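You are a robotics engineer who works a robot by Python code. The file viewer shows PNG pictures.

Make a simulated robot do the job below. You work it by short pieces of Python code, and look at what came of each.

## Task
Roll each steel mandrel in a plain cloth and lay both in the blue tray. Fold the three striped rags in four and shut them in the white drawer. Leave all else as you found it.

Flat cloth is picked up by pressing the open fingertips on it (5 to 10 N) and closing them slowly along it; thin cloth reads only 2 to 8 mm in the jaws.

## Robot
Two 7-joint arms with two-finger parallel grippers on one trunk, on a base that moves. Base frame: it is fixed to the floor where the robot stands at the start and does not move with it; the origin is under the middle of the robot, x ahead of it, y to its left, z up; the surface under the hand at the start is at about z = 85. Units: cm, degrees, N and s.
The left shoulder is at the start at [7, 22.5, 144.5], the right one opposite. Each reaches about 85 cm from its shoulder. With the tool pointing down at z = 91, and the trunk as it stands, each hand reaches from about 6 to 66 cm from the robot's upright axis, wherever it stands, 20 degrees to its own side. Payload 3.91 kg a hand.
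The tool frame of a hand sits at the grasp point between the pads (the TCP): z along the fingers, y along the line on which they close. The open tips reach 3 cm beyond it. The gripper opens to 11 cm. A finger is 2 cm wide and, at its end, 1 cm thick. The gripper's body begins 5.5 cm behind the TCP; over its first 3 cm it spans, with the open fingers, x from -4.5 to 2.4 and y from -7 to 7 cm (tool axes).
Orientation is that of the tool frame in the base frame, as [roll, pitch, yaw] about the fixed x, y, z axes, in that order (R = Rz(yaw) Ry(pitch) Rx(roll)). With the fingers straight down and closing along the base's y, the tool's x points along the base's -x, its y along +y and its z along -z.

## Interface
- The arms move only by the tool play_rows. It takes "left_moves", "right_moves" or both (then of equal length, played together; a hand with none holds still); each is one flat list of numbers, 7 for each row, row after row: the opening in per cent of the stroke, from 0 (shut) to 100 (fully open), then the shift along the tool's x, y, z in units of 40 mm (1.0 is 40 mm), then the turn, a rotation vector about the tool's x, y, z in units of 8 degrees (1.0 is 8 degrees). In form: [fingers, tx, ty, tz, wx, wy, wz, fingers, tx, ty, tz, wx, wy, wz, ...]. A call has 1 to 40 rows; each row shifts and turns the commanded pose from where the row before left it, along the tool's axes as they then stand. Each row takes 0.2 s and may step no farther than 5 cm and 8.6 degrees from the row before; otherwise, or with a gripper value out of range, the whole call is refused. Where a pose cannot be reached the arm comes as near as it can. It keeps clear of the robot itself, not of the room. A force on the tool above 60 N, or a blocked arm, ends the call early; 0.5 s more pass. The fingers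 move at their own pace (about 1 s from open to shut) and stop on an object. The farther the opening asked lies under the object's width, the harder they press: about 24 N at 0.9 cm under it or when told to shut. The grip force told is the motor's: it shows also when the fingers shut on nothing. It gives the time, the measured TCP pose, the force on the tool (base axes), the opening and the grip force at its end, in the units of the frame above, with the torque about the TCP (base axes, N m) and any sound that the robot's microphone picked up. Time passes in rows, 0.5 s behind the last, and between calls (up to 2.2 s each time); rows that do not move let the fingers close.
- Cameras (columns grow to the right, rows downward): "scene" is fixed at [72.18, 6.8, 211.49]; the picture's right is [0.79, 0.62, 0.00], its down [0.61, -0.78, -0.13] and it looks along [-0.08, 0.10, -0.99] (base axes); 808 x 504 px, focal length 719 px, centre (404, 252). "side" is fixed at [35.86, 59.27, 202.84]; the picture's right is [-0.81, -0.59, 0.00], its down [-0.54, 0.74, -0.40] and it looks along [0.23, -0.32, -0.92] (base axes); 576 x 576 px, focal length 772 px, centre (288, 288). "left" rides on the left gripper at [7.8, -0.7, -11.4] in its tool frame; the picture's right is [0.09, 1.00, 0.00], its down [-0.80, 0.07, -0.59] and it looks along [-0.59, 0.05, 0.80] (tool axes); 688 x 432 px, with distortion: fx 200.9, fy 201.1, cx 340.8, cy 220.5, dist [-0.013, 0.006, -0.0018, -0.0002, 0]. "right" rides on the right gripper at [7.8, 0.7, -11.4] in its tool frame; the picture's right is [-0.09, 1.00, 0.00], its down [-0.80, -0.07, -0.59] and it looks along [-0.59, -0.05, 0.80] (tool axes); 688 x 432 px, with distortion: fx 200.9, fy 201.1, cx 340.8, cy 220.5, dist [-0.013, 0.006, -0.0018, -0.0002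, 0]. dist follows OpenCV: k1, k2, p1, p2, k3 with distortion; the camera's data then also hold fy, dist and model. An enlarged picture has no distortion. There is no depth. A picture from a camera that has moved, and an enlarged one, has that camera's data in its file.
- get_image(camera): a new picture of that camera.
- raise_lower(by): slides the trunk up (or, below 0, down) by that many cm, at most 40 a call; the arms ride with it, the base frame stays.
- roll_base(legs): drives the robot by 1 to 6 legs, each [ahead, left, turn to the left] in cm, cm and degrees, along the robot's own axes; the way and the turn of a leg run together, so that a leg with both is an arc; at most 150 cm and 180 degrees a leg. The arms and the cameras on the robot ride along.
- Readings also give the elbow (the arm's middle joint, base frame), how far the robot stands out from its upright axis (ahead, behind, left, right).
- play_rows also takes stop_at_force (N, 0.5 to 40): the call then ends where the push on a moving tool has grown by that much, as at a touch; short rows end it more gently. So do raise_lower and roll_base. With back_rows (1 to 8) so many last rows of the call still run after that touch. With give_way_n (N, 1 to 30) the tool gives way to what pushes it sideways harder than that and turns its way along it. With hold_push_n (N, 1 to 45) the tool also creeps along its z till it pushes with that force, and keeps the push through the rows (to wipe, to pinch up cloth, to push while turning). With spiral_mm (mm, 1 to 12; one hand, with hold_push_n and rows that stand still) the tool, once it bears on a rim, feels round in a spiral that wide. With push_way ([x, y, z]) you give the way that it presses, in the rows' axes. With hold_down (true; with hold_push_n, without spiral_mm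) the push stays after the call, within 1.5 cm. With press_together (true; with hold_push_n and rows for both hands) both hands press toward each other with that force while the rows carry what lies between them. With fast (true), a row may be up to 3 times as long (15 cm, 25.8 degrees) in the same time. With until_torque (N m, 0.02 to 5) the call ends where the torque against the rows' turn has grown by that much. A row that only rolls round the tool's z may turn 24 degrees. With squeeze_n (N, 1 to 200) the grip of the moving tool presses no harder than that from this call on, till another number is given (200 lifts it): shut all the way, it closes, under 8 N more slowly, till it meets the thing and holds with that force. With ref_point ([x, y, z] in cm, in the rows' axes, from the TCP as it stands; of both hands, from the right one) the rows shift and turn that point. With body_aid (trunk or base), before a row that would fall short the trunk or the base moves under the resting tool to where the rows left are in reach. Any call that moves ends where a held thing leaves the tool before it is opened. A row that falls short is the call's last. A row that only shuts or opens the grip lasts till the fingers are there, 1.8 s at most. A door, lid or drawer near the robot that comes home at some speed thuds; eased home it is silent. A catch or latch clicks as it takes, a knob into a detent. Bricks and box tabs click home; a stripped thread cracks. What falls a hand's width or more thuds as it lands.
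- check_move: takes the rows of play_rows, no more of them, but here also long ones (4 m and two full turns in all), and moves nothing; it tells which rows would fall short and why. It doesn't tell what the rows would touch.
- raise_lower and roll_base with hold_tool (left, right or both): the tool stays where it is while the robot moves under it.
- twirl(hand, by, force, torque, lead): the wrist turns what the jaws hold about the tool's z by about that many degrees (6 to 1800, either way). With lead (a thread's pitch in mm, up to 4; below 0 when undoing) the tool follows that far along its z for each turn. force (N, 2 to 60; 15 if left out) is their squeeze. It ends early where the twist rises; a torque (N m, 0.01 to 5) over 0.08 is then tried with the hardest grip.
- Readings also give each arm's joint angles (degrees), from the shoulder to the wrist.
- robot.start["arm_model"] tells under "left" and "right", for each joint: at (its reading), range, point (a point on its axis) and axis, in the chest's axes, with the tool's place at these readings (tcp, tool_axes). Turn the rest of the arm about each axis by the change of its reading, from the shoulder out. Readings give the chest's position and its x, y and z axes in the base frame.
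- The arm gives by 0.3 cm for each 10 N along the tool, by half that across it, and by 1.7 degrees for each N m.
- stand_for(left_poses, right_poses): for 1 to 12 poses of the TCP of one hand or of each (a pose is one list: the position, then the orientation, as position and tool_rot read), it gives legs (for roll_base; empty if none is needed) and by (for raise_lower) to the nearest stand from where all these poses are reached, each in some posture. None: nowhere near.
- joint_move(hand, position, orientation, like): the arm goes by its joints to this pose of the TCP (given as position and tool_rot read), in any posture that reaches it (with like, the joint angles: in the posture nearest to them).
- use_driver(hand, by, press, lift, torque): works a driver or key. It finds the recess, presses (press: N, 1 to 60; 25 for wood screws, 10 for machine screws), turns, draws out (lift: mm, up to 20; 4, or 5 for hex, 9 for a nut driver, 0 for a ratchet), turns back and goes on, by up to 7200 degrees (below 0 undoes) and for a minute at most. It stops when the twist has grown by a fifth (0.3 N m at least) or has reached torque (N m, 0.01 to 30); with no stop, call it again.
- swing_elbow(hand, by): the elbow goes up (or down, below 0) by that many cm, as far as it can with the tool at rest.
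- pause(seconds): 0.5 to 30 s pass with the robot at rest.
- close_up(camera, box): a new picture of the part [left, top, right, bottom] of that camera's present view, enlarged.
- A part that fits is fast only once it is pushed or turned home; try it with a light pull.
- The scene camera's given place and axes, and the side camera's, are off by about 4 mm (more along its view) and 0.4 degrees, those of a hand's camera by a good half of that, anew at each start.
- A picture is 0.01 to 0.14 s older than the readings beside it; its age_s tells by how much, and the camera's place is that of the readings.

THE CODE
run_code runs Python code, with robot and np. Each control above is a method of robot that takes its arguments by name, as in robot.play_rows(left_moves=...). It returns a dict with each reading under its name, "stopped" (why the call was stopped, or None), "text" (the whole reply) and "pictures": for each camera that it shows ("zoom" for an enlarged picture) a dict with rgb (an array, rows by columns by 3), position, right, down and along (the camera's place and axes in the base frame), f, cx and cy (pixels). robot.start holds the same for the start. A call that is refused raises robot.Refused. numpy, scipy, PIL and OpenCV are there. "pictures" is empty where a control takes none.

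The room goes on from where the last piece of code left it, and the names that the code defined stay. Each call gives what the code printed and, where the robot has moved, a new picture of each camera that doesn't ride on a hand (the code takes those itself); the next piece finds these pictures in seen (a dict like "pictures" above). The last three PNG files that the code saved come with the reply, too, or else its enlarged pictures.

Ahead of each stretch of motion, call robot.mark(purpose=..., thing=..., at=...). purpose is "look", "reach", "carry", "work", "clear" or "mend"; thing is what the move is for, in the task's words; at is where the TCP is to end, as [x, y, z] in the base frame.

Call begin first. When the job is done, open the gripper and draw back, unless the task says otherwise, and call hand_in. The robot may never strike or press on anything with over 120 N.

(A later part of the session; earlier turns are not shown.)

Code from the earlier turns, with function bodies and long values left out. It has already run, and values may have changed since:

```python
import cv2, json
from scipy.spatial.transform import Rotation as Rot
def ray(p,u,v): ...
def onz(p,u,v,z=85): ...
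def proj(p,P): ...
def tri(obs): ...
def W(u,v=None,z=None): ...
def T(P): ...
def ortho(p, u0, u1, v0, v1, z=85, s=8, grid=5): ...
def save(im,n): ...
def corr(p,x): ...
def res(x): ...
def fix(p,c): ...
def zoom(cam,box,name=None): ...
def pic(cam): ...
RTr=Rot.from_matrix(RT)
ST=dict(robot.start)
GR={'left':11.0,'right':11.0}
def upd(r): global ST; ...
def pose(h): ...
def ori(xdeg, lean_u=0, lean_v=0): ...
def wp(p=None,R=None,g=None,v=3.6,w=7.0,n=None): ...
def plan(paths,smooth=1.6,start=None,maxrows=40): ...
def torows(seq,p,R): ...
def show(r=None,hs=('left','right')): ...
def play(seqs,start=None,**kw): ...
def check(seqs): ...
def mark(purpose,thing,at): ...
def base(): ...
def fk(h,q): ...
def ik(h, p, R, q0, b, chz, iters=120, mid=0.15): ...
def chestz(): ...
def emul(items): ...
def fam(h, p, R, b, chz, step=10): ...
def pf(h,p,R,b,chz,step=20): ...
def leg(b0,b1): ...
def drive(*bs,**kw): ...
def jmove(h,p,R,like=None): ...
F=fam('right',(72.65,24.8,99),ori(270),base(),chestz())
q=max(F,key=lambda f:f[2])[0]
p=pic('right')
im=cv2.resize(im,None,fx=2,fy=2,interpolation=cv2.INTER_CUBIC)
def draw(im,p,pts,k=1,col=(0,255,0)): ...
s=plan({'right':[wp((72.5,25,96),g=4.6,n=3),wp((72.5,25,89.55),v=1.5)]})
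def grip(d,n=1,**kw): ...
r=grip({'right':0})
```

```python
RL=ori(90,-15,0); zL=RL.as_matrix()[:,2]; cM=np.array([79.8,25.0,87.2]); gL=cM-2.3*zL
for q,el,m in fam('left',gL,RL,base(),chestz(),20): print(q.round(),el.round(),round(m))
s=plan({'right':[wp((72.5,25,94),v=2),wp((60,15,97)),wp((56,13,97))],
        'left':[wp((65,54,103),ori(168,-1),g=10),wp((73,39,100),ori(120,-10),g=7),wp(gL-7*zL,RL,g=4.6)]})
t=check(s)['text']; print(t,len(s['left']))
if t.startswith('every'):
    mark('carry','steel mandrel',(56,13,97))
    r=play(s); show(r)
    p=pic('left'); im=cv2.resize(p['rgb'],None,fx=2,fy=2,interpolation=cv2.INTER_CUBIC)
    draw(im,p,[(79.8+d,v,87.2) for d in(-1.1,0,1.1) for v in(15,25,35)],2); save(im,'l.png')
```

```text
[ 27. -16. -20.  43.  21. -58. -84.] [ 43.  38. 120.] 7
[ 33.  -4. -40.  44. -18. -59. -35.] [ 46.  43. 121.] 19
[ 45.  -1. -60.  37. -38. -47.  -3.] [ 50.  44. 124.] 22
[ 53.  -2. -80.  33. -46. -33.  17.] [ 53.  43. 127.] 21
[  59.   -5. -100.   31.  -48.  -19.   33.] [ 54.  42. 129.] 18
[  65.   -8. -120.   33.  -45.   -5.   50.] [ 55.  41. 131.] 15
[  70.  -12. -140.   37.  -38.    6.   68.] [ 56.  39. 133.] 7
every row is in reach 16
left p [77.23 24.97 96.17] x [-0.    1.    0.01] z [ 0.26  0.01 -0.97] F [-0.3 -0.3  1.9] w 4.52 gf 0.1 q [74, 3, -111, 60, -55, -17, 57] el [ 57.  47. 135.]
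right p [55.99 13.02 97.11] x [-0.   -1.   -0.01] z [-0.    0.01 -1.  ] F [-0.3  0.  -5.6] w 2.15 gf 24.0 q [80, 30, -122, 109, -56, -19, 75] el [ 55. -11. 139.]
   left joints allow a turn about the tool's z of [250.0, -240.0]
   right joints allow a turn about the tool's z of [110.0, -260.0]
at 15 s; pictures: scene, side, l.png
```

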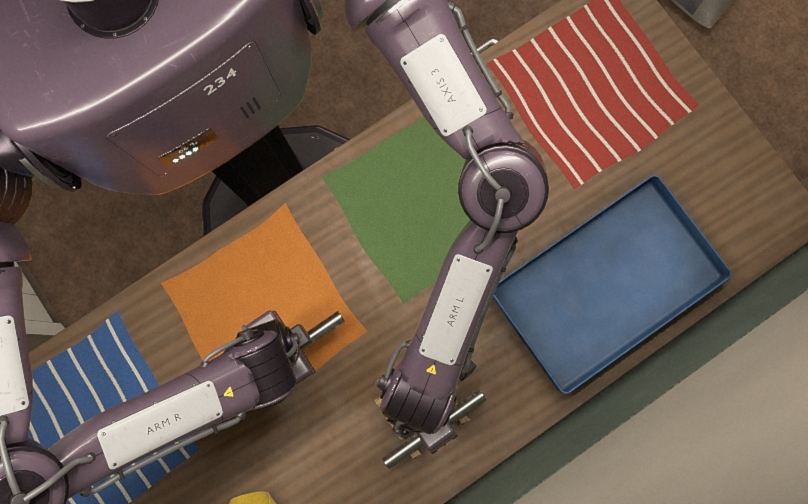

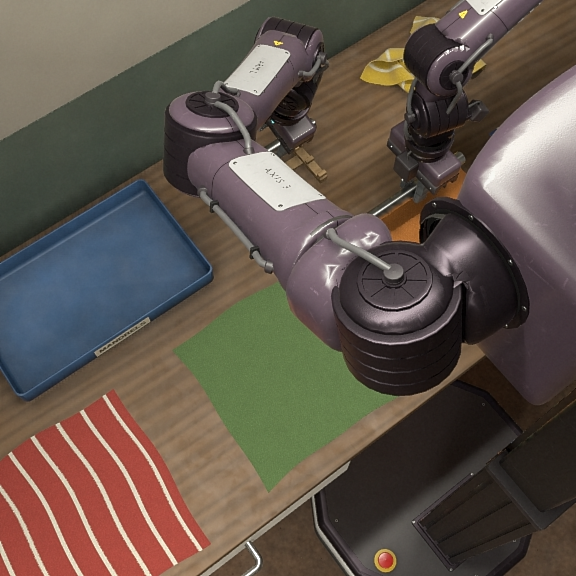

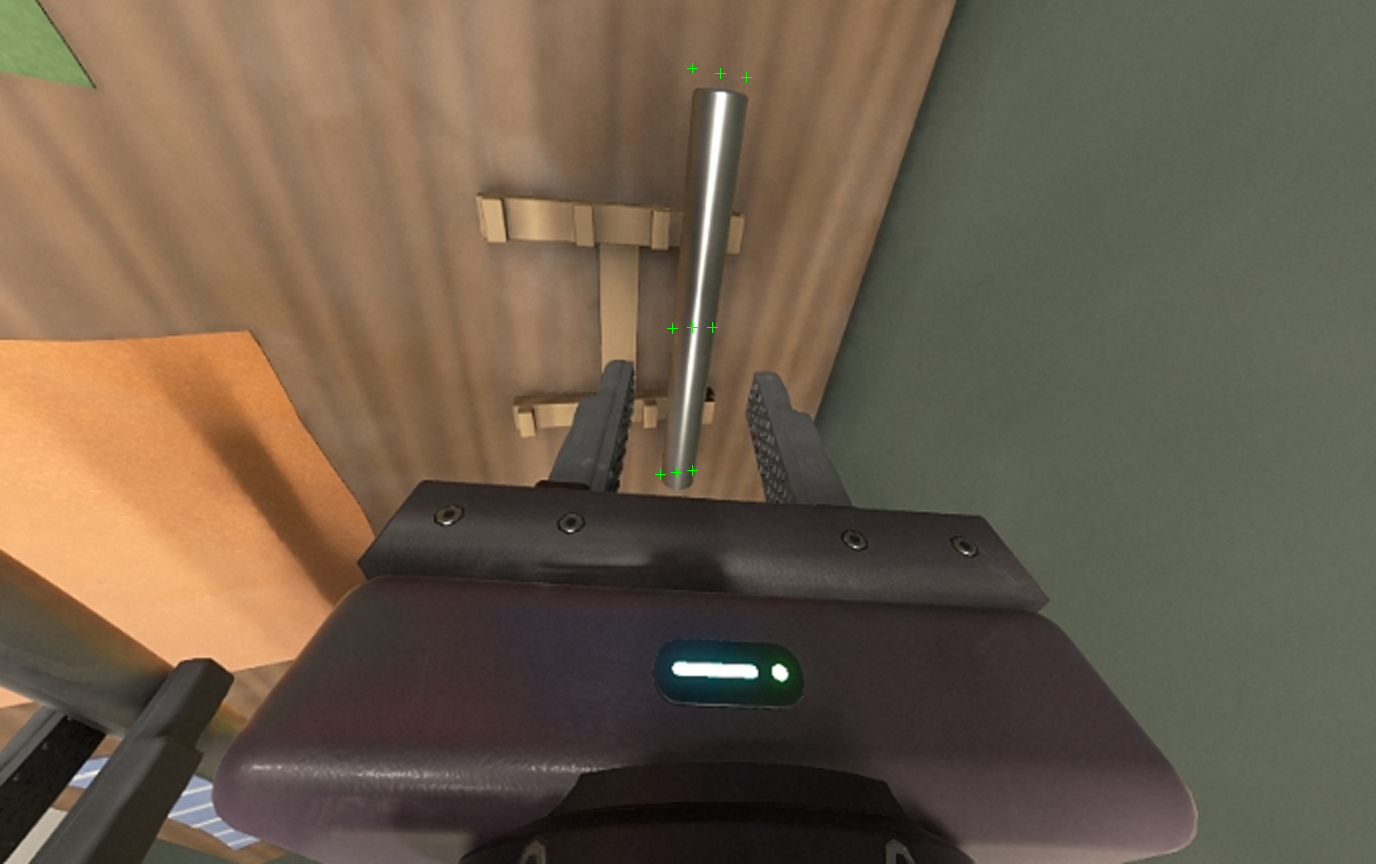

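```python
PL1=robot.get_image(camera='left')['pictures']['left']; PR1=robot.get_image(camera='right')['pictures']['right']
cM=np.array([79.8,24.75,87.2]); gL=cM-2.35*zL
mark('reach','steel mandrel',gL)
r=play(plan({'left':[wp(gL,v=1.6)]})); r=grip({'left':0}); show(r,['left'])
if 1.9<ST['left_gripper_width']<2.4:
    s=plan({'left':[wp(gL+[-.5,0,5],v=2),wp((70,35,98),ori(90,-8)),wp((55.5,50,97),ori(90))]})
    t=check(s)['text']; print(t)
    mark('carry','steel mandrel',(55.5,50,97)); r=play(s); show(r)
save(cv2.resize(pic('left')['rgb'],None,fx=2,fy=2,interpolation=cv2.INTER_CUBIC),'l.png')
save(cv2.resize(pic('right')['rgb'],None,fx=2,fy=2,interpolation=cv2.INTER_CUBIC),'r.png')
```

```text
left p [79.21 24.65 89.57] x [-0.    1.    0.01] z [ 0.27  0.01 -0.96] F [1.5 0.  3. ] w 2.15 gf 24.0 q [64, -6, -115, 36, -47, -11, 48] el [ 55.  42. 131.]
   left_mean force [0.53, -0.05, 2.44]
   right_mean force [-0.29, 0.06, -5.61]
   left joints allow a turn about the tool's z of [240.0, -230.0]
every row is in reach
left p [55.57 50.11 97.03] x [-0.  1. -0.] z [-0.01 -0.   -1.  ] F [ 1.2  0.3 -3.2] w 2.15 gf 24.2 q [78, 58, -121, 113, -53, -21, 49] el [ 45.  72. 140.]
right p [55.96 13.15 97.08] x [-0. -1. -0.] z [-0.  0. -1.] F [-0.5  0.8 -4.4] w 2.15 gf 23.7 q [80, 30, -122, 109, -56, -19, 75] el [ 55. -11. 139.]
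   left joints allow a turn about the tool's z of [230.0, -130.0]
at 22 s; pictures: scene, side, l.png, r.png
```

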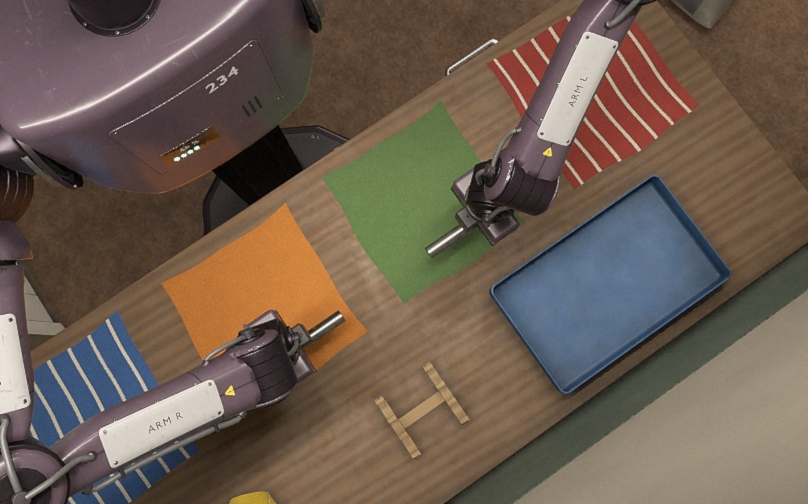

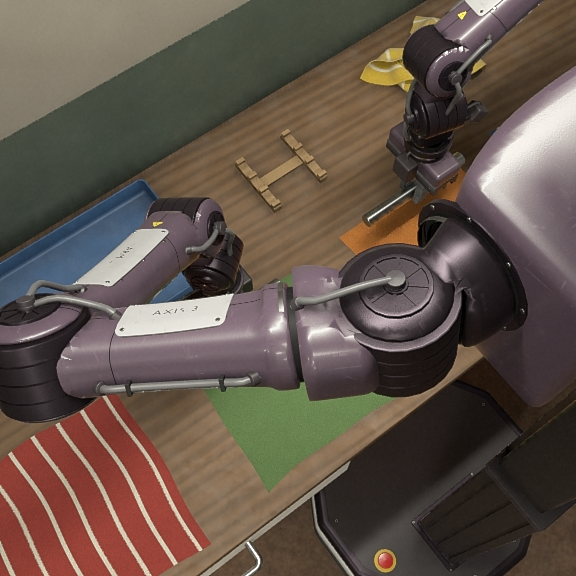

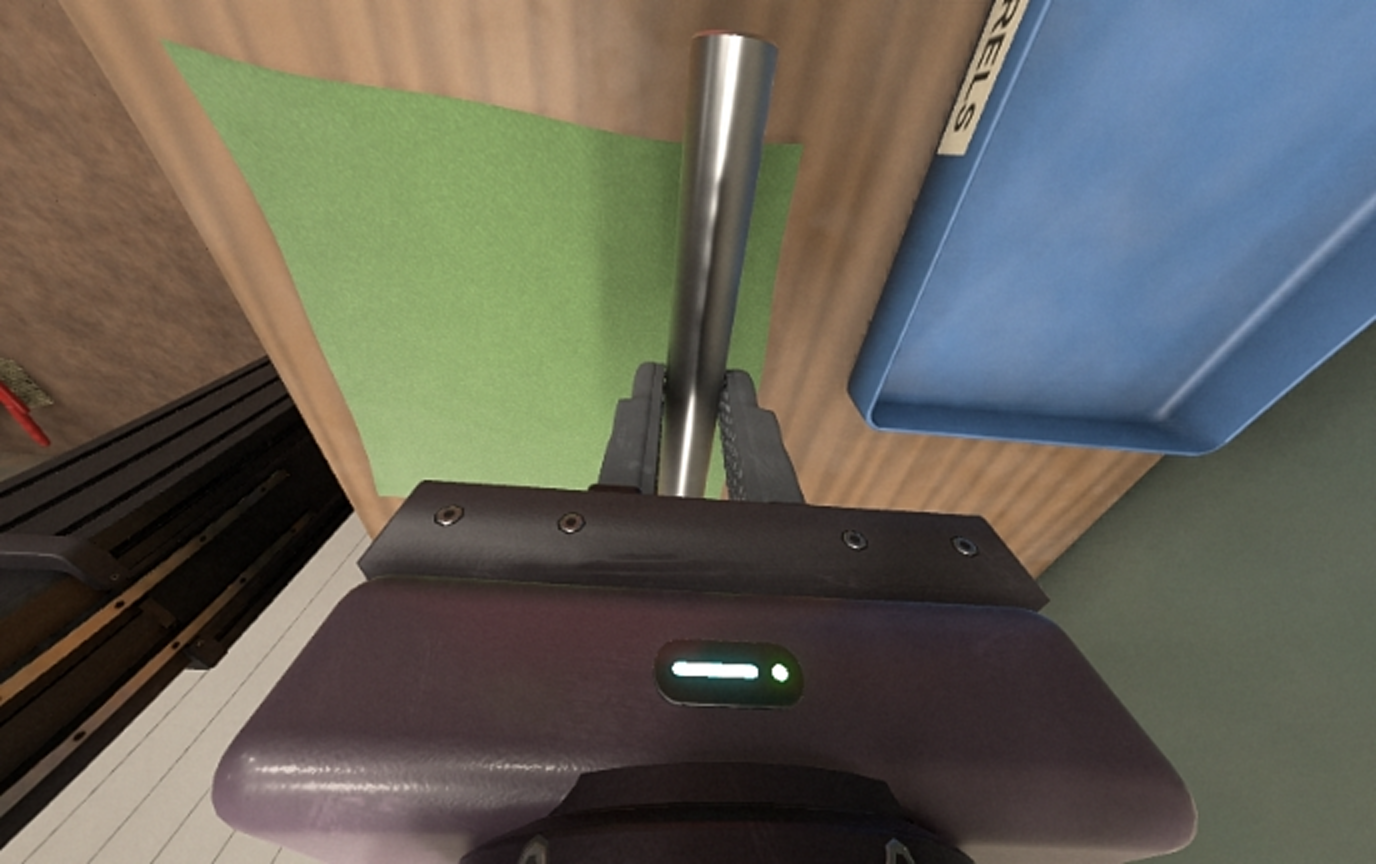

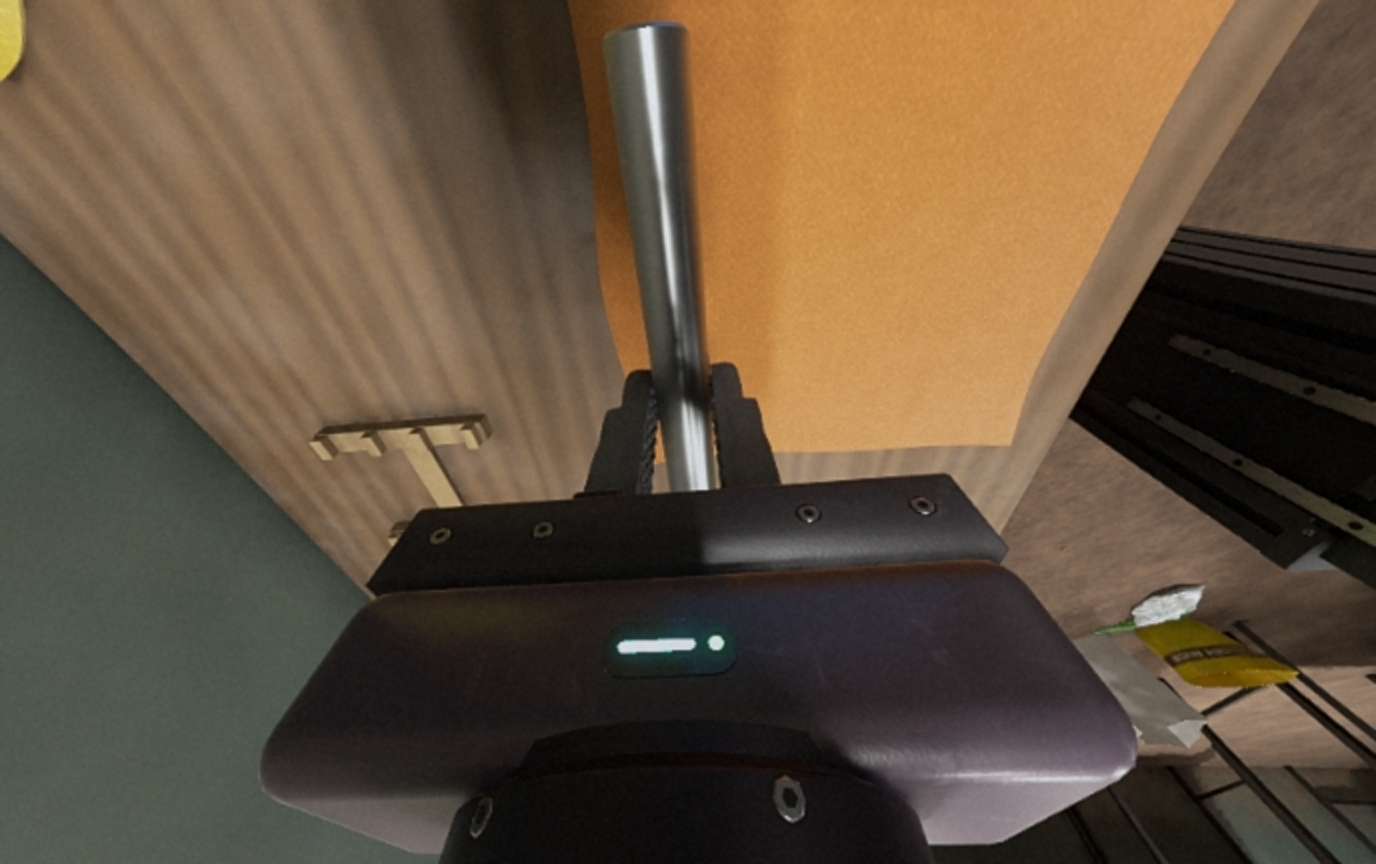

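```python
def bestm(h,p,R,b,cz,j3max=-80):
    F=[f for f in fam(h,p,R,b,cz,20) if f[0][2]<=j3max]
    if not F: return None
    f=max(F,key=lambda f:f[2]); return (round(f[2]),int(f[0][2]))
def tipat(P,R,d=3.0): return np.array(P,float)-d*R.as_matrix()[:,2]
tests=[('pinch',(34.5,5,85),ori(270)),('fwd35',(42,5,86),ori(270,35)),('back25',(41,5,86),ori(270,-25)),('roll60a',(43,12,87.5),ori(0,-60)),('roll60b',(64,12,85.5),ori(0,-60)),('rollv',(62,12,87.5),ori(180)),('rollva',(42,12,87.5),ori(180))]
for cz in (144.5,136):
    for bu in (6,10,14):
        print(cz,bu,[(n,bestm('right',tipat(P,R),R,(bu,12,0),cz)) for n,P,R in tests])
```

```text
144.5 6 [('pinch', (27, -120)), ('fwd35', (2, -140)), ('back25', (44, -100)), ('roll60a', (17, -80)), ('roll60b', (24, -100)), ('rollv', None), ('rollva', (19, -100))]
144.5 10 [('pinch', (27, -120)), ('fwd35', (13, -120)), ('back25', (41, -80)), ('roll60a', (14, -80)), ('roll60b', (28, -100)), ('rollv', (16, -80)), ('rollva', (15, -100))]
144.5 14 [('pinch', (27, -120)), ('fwd35', (17, -120)), ('back25', (40, -80)), ('roll60a', (11, -80)), ('roll60b', (30, -100)), ('rollv', (21, -100)), ('rollva', (11, -100))]
136 6 [('pinch', (24, -120)), ('fwd35', (8, -120)), ('back25', (30, -80)), ('roll60a', (15, -120)), ('roll60b', (36, -100)), ('rollv', (14, -120)), ('rollva', (4, -100))]
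136 10 [('pinch', (22, -120)), ('fwd35', (13, -120)), ('back25', (27, -80)), ('roll60a', (2, -80)), ('roll60b', (35, -100)), ('rollv', (18, -120)), ('rollva', (7, -140))]
136 14 [('pinch', (19, -120)), ('fwd35', (16, -120)), ('back25', (-86, -80)), ('roll60a', (0, -80)), ('roll60b', (27, -120)), ('rollv', (13, -100)), ('rollva', (7, -140))]
at 22 s; pictures: none, as the robot has not moved
```

```python
mark('carry','steel mandrel',(40.6,12,88.6))
r=drive((12,12,0)); show(r)
s=plan({'right':[wp((40.6,12.1,91.5),ori(270)),wp((40.6,12.1,88.9),v=1.3)],'left':[wp((40.6,46.1,91.5),ori(90)),wp((40.6,46.1,88.9),v=1.3)]})
t=check(s)['text']; print(t)
if t.startswith('every'):
    r=play(s); show(r)
    r=play(plan({'right':[wp((40.6,12.1,88.5),n=2)],'left':[wp((40.6,46.1,88.5),n=2)]},smooth=0.01)); show(r)
def hands(k=2):
    global PLc,PRc
    PLc=pic('left');PRc=pic('right')
    save(cv2.resize(PLc['rgb'],None,fx=k,fy=k,interpolation=cv2.INTER_CUBIC),'l.png'); save(cv2.resize(PRc['rgb'],None,fx=k,fy=k,interpolation=cv2.INTER_CUBIC),'r.png')
hands()
```

```text
base [12.04 11.79  0.2 ] stands out [42.0, 26.0, 55.0, 44.0] None
left p [45.72 37.3  97.1 ] x [ 0.  1. -0.] z [-0.01 -0.   -1.  ] F [ 0.2 -1.1 -5.4] w 2.15 gf 23.7 q [78, 58, -121, 112, -53, -20, 49] el [ 36.  59. 140.]
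right p [46.09  0.29 97.1 ] x [-0. -1. -0.] z [-0.  0. -1.] F [-0.2 -1.5 -5.6] w 2.15 gf 24.4 q [80, 30, -122, 108, -56, -19, 75] el [ 45. -24. 139.]
every row is in reach
left p [40.76 46.13 88.87] x [0. 1. 0.] z [-0.  0. -1.] F [-0.4  0.5 -4.5] w 2.15 gf 24.3 q [65, 67, -124, 103, -34, -20, 28] el [ 31.  61. 138.]
right p [40.77 12.08 88.86] x [-0. -1. -0.] z [-0.  0. -1.] F [ 0.9 -2.2 -5.7] w 2.15 gf 24.0 q [65, 6, -123, 90, -54, -25, 83] el [ 46. -12. 131.]
   left joints allow a turn about the tool's z of [200.0, -150.0]
   right joints allow a turn about the tool's z of [280.0, -270.0]
left p [40.6  46.09 88.62] x [-0.  1.  0.] z [ 0.  0. -1.] F [ 1.7 -0.3 -1.3] w 2.15 gf 23.9 q [64, 67, -124, 103, -33, -21, 28] el [ 30.  61. 138.]
right p [40.53 12.03 88.52] x [-0. -1. -0.] z [-0.  0. -1.] F [ 0.2 -1.6 -4.9] w 2.15 gf 24.2 q [64, 6, -123, 89, -54, -25, 82] el [ 46. -12. 130.]
   left joints allow a turn about the tool's z of [200.0, -150.0]
   right joints allow a turn about the tool's z of [280.0, -270.0]
at 28 s; pictures: scene, side, l.png, r.png
```

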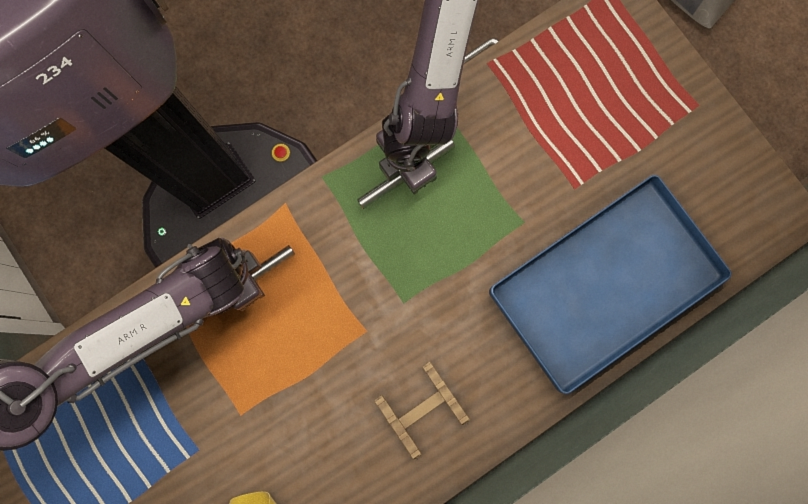

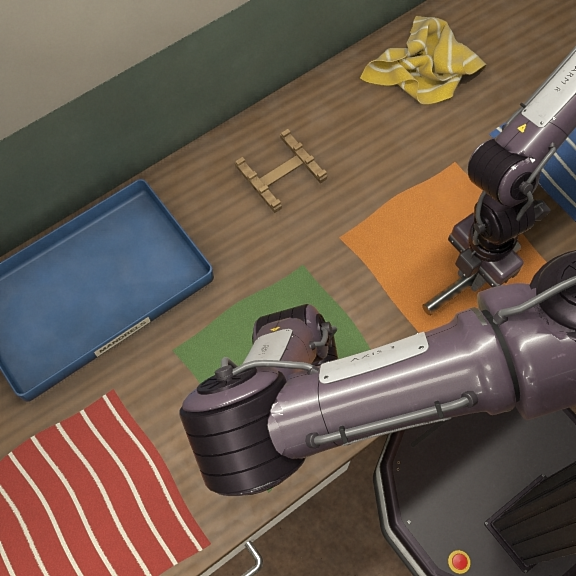

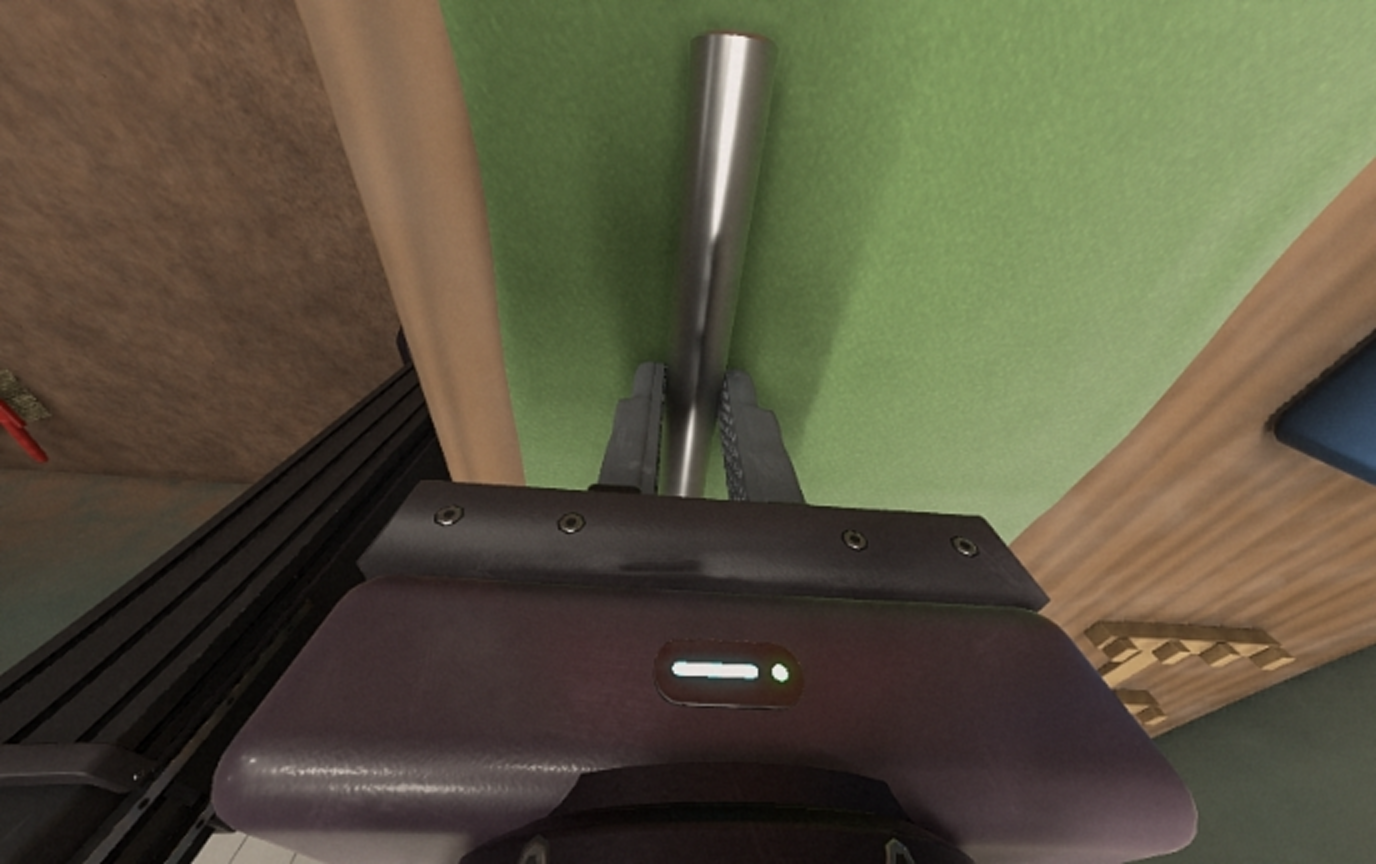

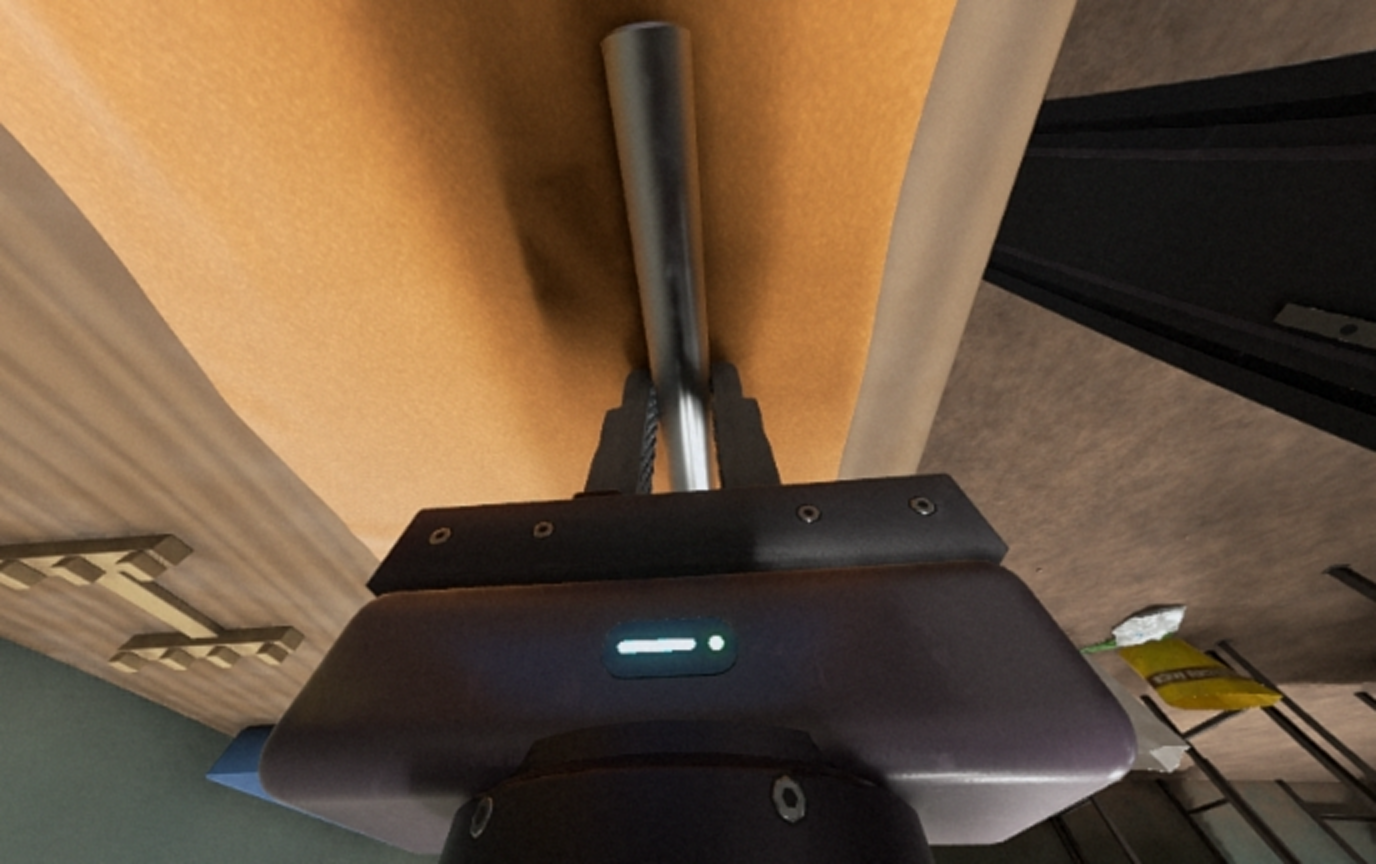

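```python
r=play(plan({'right':[wp((40.55,12.05,88.35),n=1)]},smooth=0.01)); show(r,['right'])
mark('clear','steel mandrel',(40.55,12.05,88.35))
r=grip({'left':3.2,'right':3.2}); show(r)
hands()
```

```text
right p [40.55 12.11 88.36] x [-0. -1. -0.] z [-0.  0. -1.] F [ 0.5 -1.3 -3.8] w 2.15 gf 24.1 q [64, 6, -123, 89, -53, -25, 82] el [ 45. -12. 130.]
   right joints allow a turn about the tool's z of [280.0, -270.0]
left p [40.6  46.09 88.64] x [0. 1. 0.] z [ 0.  0. -1.] F [-0.3 -0.1  0.5] w 3.25 gf 0.2 q [64, 67, -124, 103, -34, -21, 28] el [ 31.  61. 138.]
right p [40.58 12.1  88.37] x [-0. -1. -0.] z [-0.  0. -1.] F [ 0.7 -0.9  0. ] w 3.25 gf 0.2 q [64, 6, -123, 89, -54, -25, 82] el [ 45. -12. 130.]
   left_mean force [0.2, -0.33, -1.18]
   right_mean force [0.62, -1.56, -0.65]
   left joints allow a turn about the tool's z of [200.0, -150.0]
   right joints allow a turn about the tool's z of [280.0, -270.0]
at 30 s; pictures: scene, side, l.png, r.png
```

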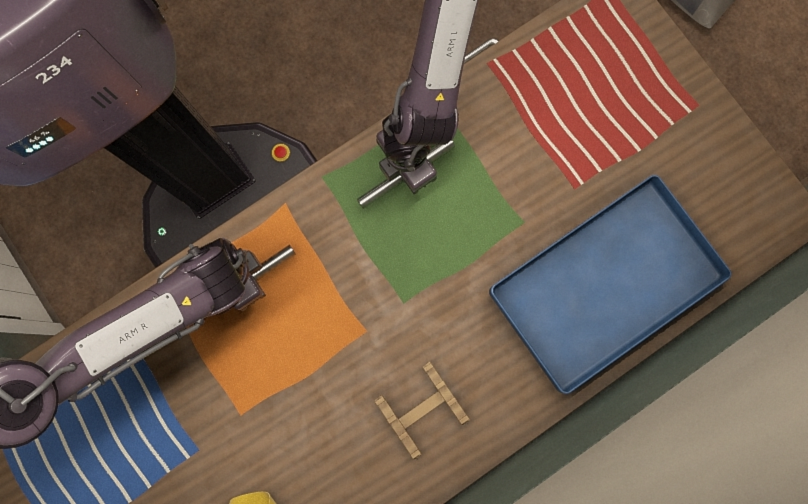

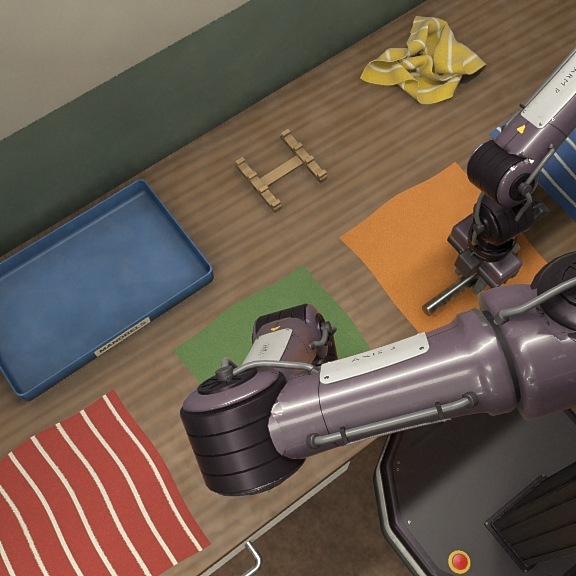

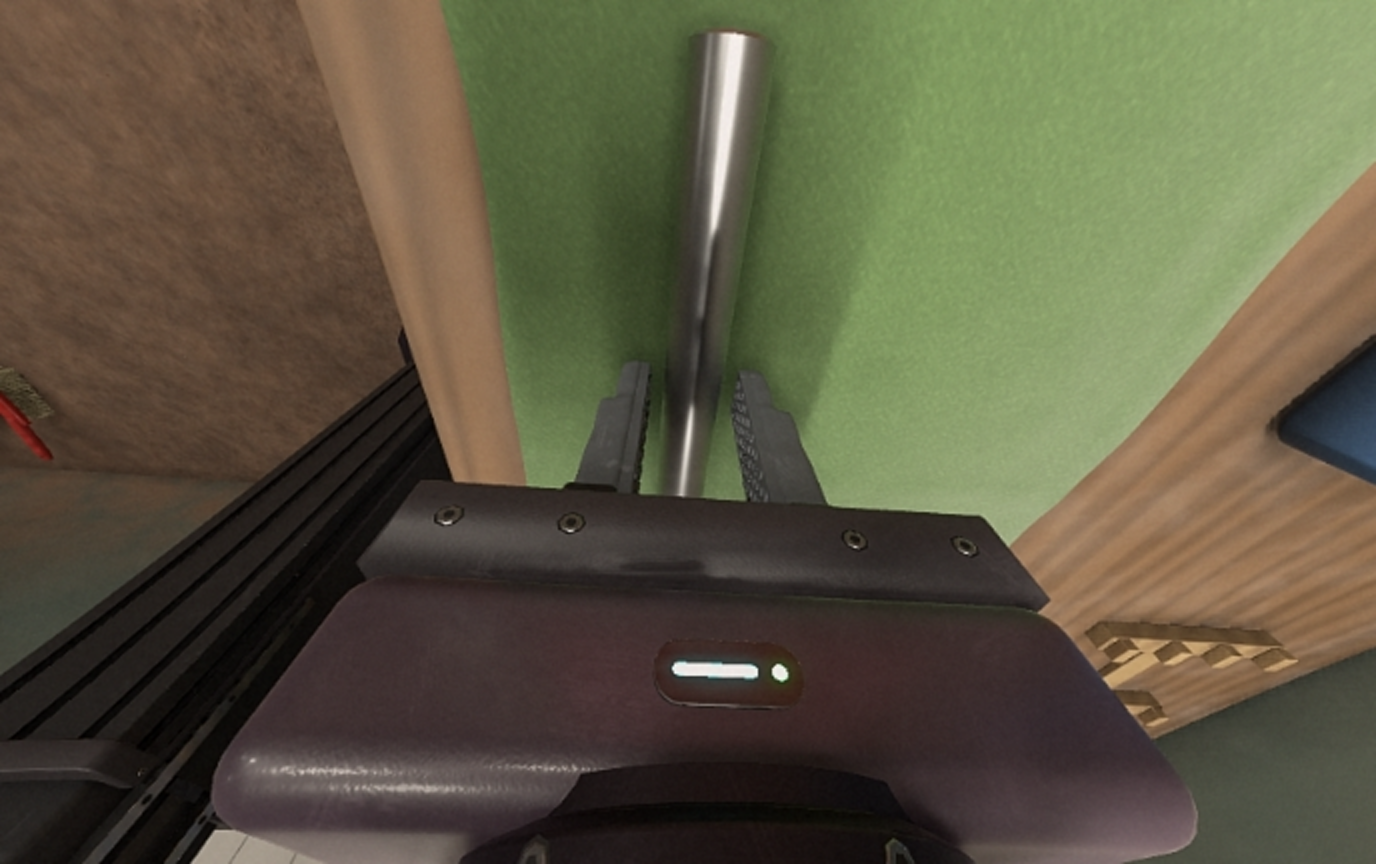

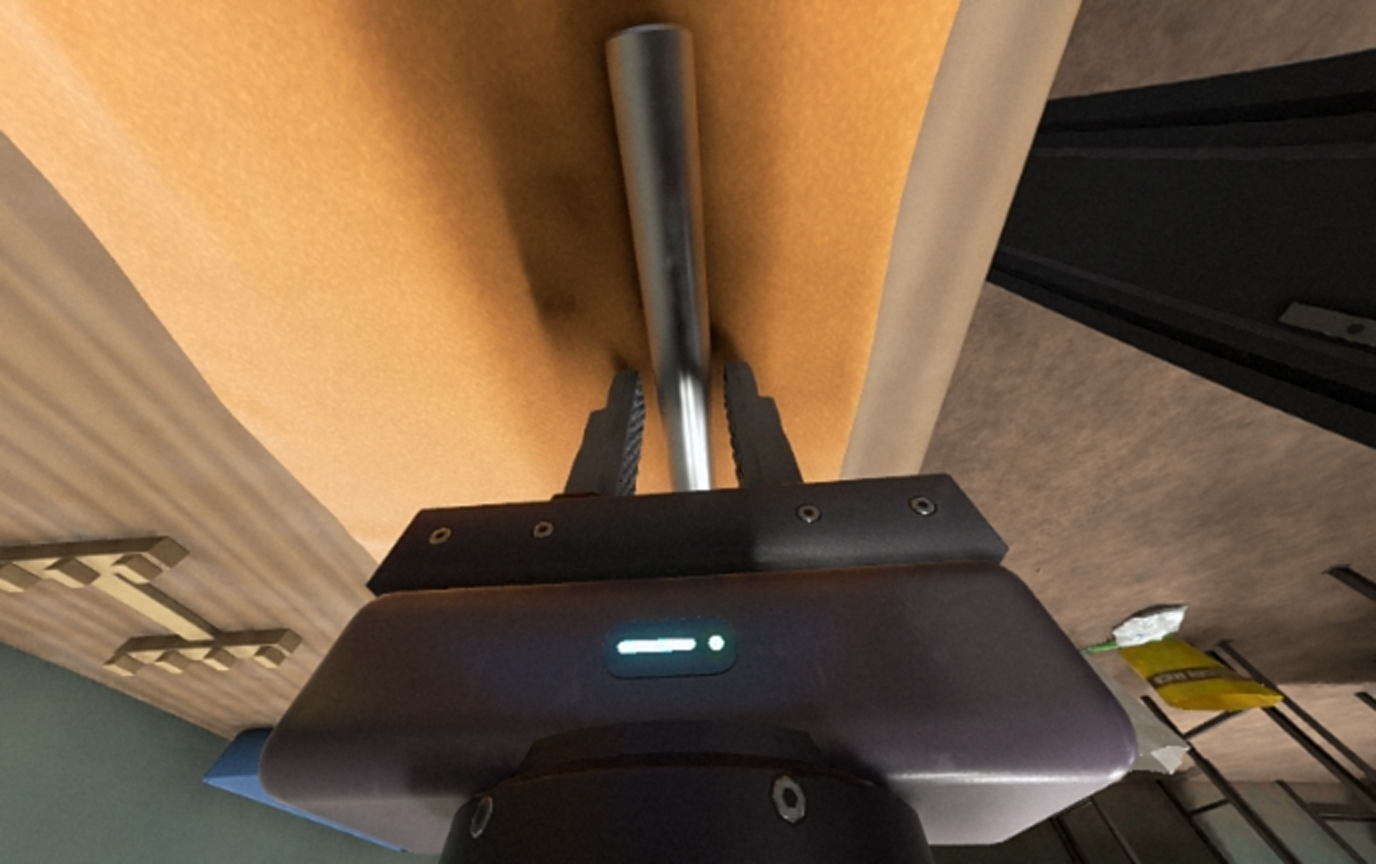

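```python
s=plan({'right':[wp((40.58,12.1,92),v=2),wp((39,10,93)),wp((35.3,4.5,92)),wp((35.3,4.5,89.2),v=1.5)],
        'left':[wp((40.6,46.1,92),v=2),wp((38.5,41,93.5)),wp((35.4,20.5,92.5)),wp((35.4,19.5,89.2),v=1.5)]})
t=check(s)['text']; print(t,len(s['left']))
if t.startswith('every'):
    mark('reach','plain cloth',(35.3,4.5,89.2)); r=play(s); show(r); hands()
    save(np.hstack([ortho(PLc,28,48,10,32,z=85.1,s=30,grid=1),ortho(PRc,28,48,-8,14,z=85.1,s=30,grid=1)]),'o.png')
```

```text
every row is in reach 14
left p [35.37 19.44 89.18] x [0. 1. 0.] z [ 0.  0. -1.] F [-0.  -0.3  0.1] w 3.25 gf 0.1 q [54, 26, -115, 104, -56, -40, 72] el [ 41.  46. 127.]
right p [35.32  4.47 89.14] x [-0. -1. -0.] z [-0.  0. -1.] F [-0.3  0.3  0.5] w 3.25 gf 0.1 q [63, 21, -126, 105, -50, -35, 80] el [ 44. -20. 130.]
   left joints allow a turn about the tool's z of [270.0, -290.0]
   right joints allow a turn about the tool's z of [290.0, -270.0]
at 33 s; pictures: scene, side, l.png, r.png, o.png
```

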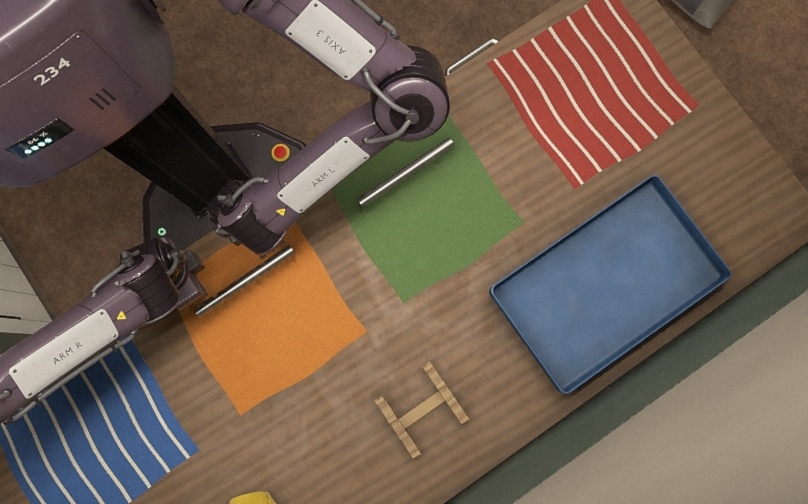

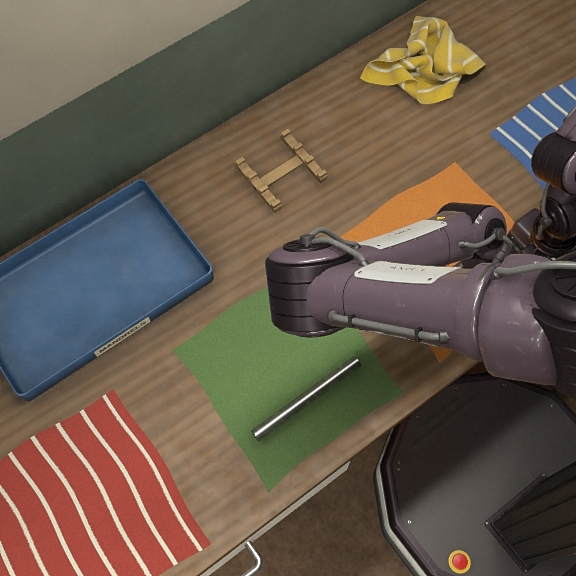

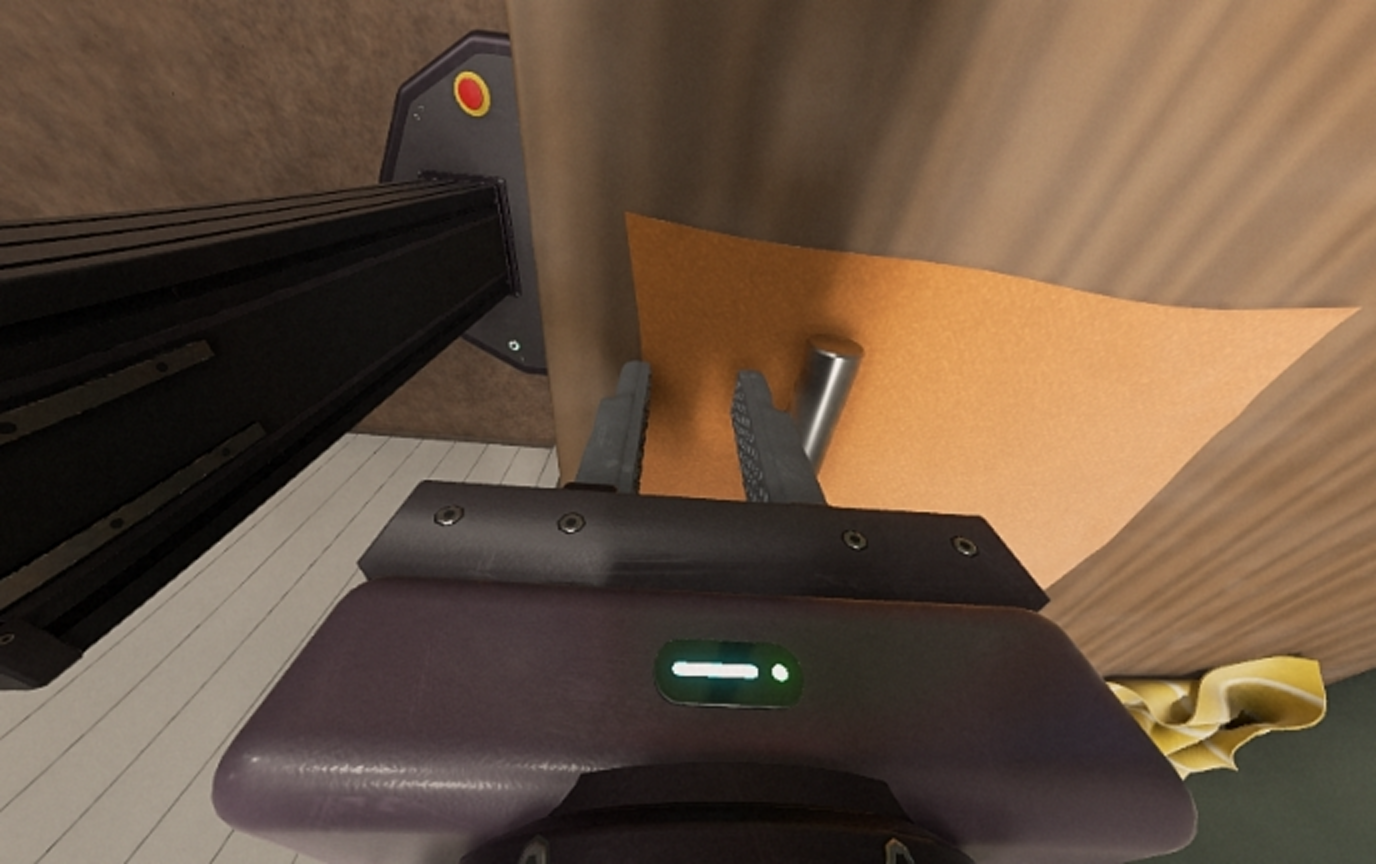

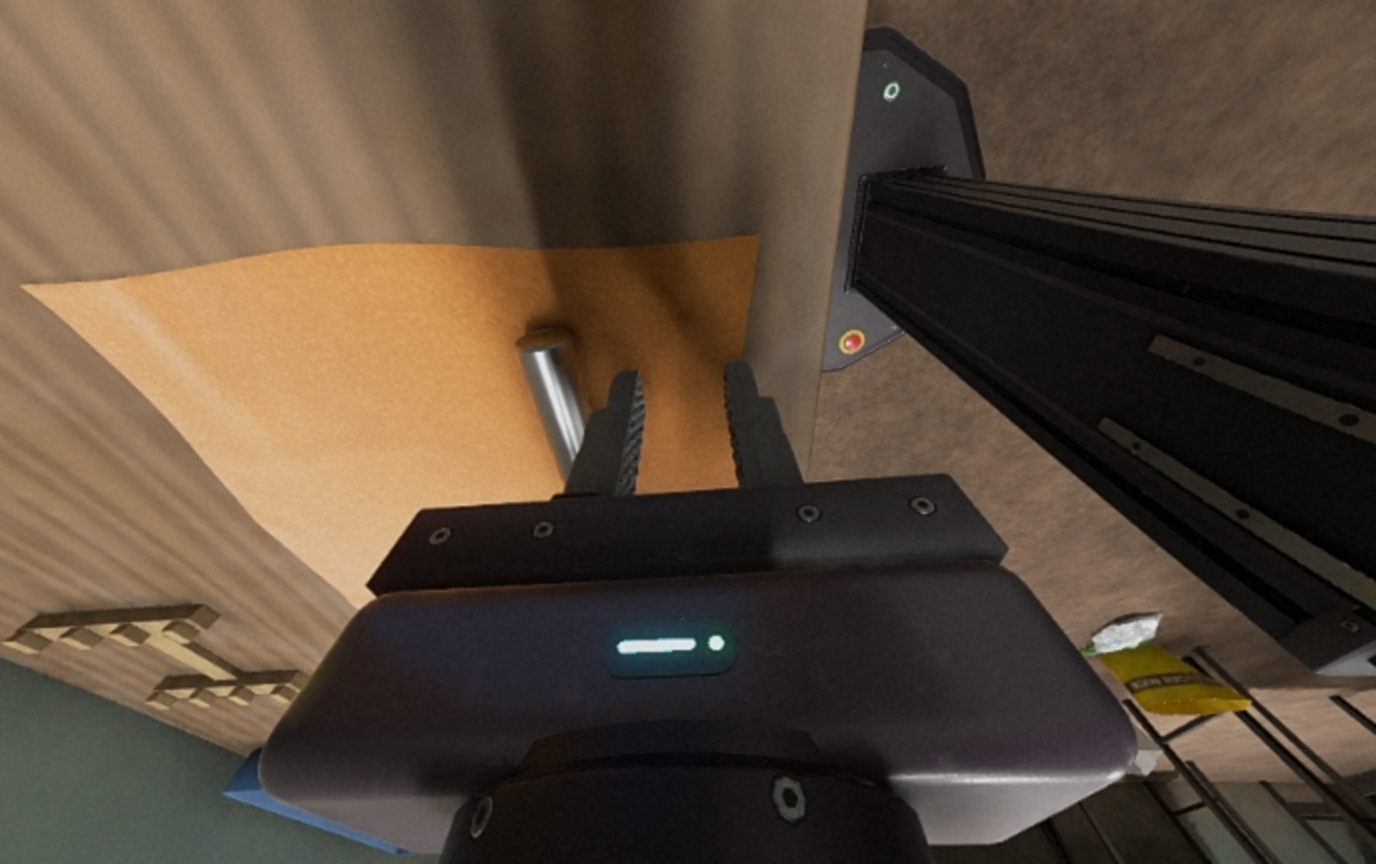

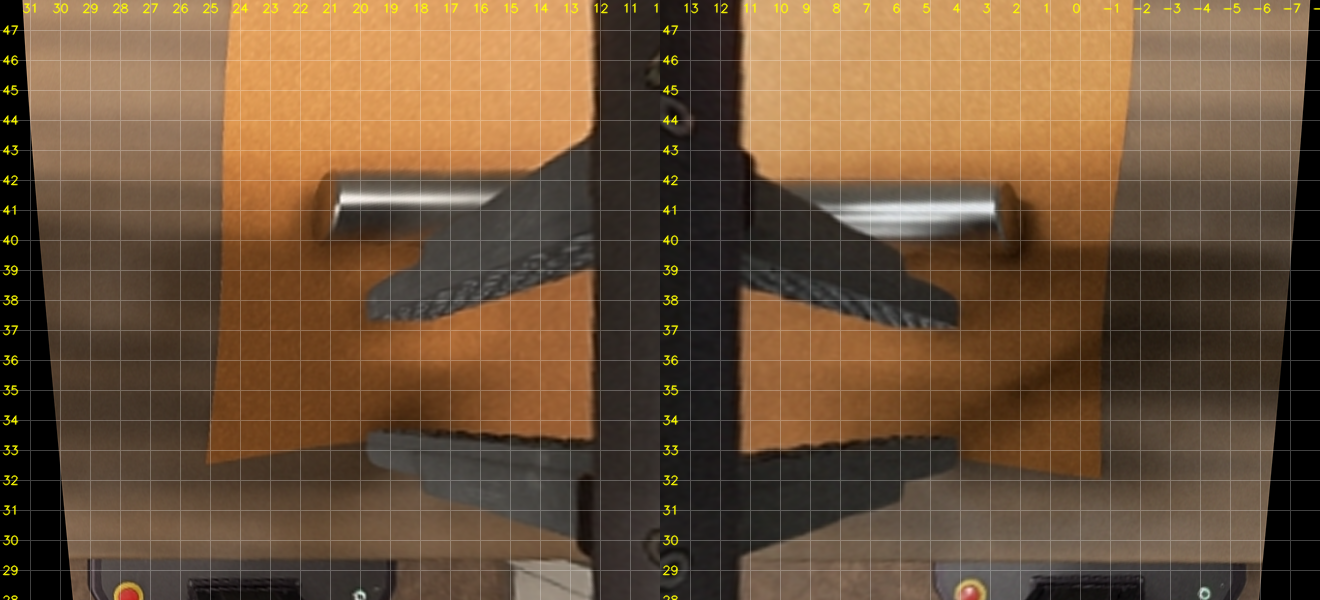

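```python
mark('work','plain cloth',(35.3,4.5,88))
s=plan({'right':[wp((35.3,4.5,88.2),n=2),wp(n=4)],'left':[wp((35.7,19.5,88.2),n=2),wp(n=4)]},smooth=0.01)
r=play(s,hold_push_n=7); show(r); print(r['text'])
```

```text
left p [35.69 19.46 88.2 ] x [ 0.  1. -0.] z [-0.  0. -1.] F [-0.4 -1.2  6.3] w 3.13 gf 0.1 q [54, 26, -115, 102, -54, -40, 70] el [ 41.  46. 127.]
right p [35.28  4.55 88.12] x [-0. -1. -0.] z [-0.  0. -1.] F [ 0.6 -0.1  4.5] w 3.16 gf 0.8 q [62, 20, -126, 103, -49, -35, 78] el [ 44. -19. 130.]
   left_mean force [-0.65, 0.06, 6.77]
   right_mean force [0.28, -0.77, 7.41]
   left joints allow a turn about the tool's z of [260.0, -290.0]
   right joints allow a turn about the tool's z of [290.0, -260.0]
time_s: 35.3
left_position: [39.86, 7.97, 88.2]
left_tool_rot: [-179.8, 0.0, 72.6]
left_ft_force: [-0.7, -1.0, 6.3]
left_mean force: [-0.65, 0.06, 6.77]
left_moment: [-0.02, -0.05, 0.13]
left_gripper_width: 3.13
left_finger_force: 0.1
left_joint angles: [53.6, 25.8, -115.0, 101.7, -53.9, -39.8, 70.1]
left_elbow: [52.6, 31.6, 127.3]
right_position: [35.04, -6.15, 88.12]
right_tool_rot: [179.8, 0.1, -107.5]
right_ft_force: [0.5, -0.3, 4.5]
right_mean force: [0.28, -0.77, 7.41]
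right_moment: [0.24, 0.05, 0.11]
right_gripper_width: 3.16
right_finger_force: 0.8
right_joint angles: [61.6, 20.1, -125.9, 102.6, -48.9, -35.2, 78.1]
right_elbow: [36.0, -31.5, 129.8]
left joints allow a turn about the tool's z of: [260.0, -290.0]
right joints allow a turn about the tool's z of: [290.0, -260.0]
trunk travel left (down, up): [-94.0, 0.0]
robot x, y, heading: [15.01, 7.69, -17.0]
stands out: [40.0, 26.0, 41.0, 39.0]
chest position: [15.38, 7.7, 144.42]
chest axes: [[0.955, -0.2965, -0.0029], [0.2965, 0.955, 0.0], [0.0028, -0.0008, 1.0]]
at 35 s; pictures: scene, side
```

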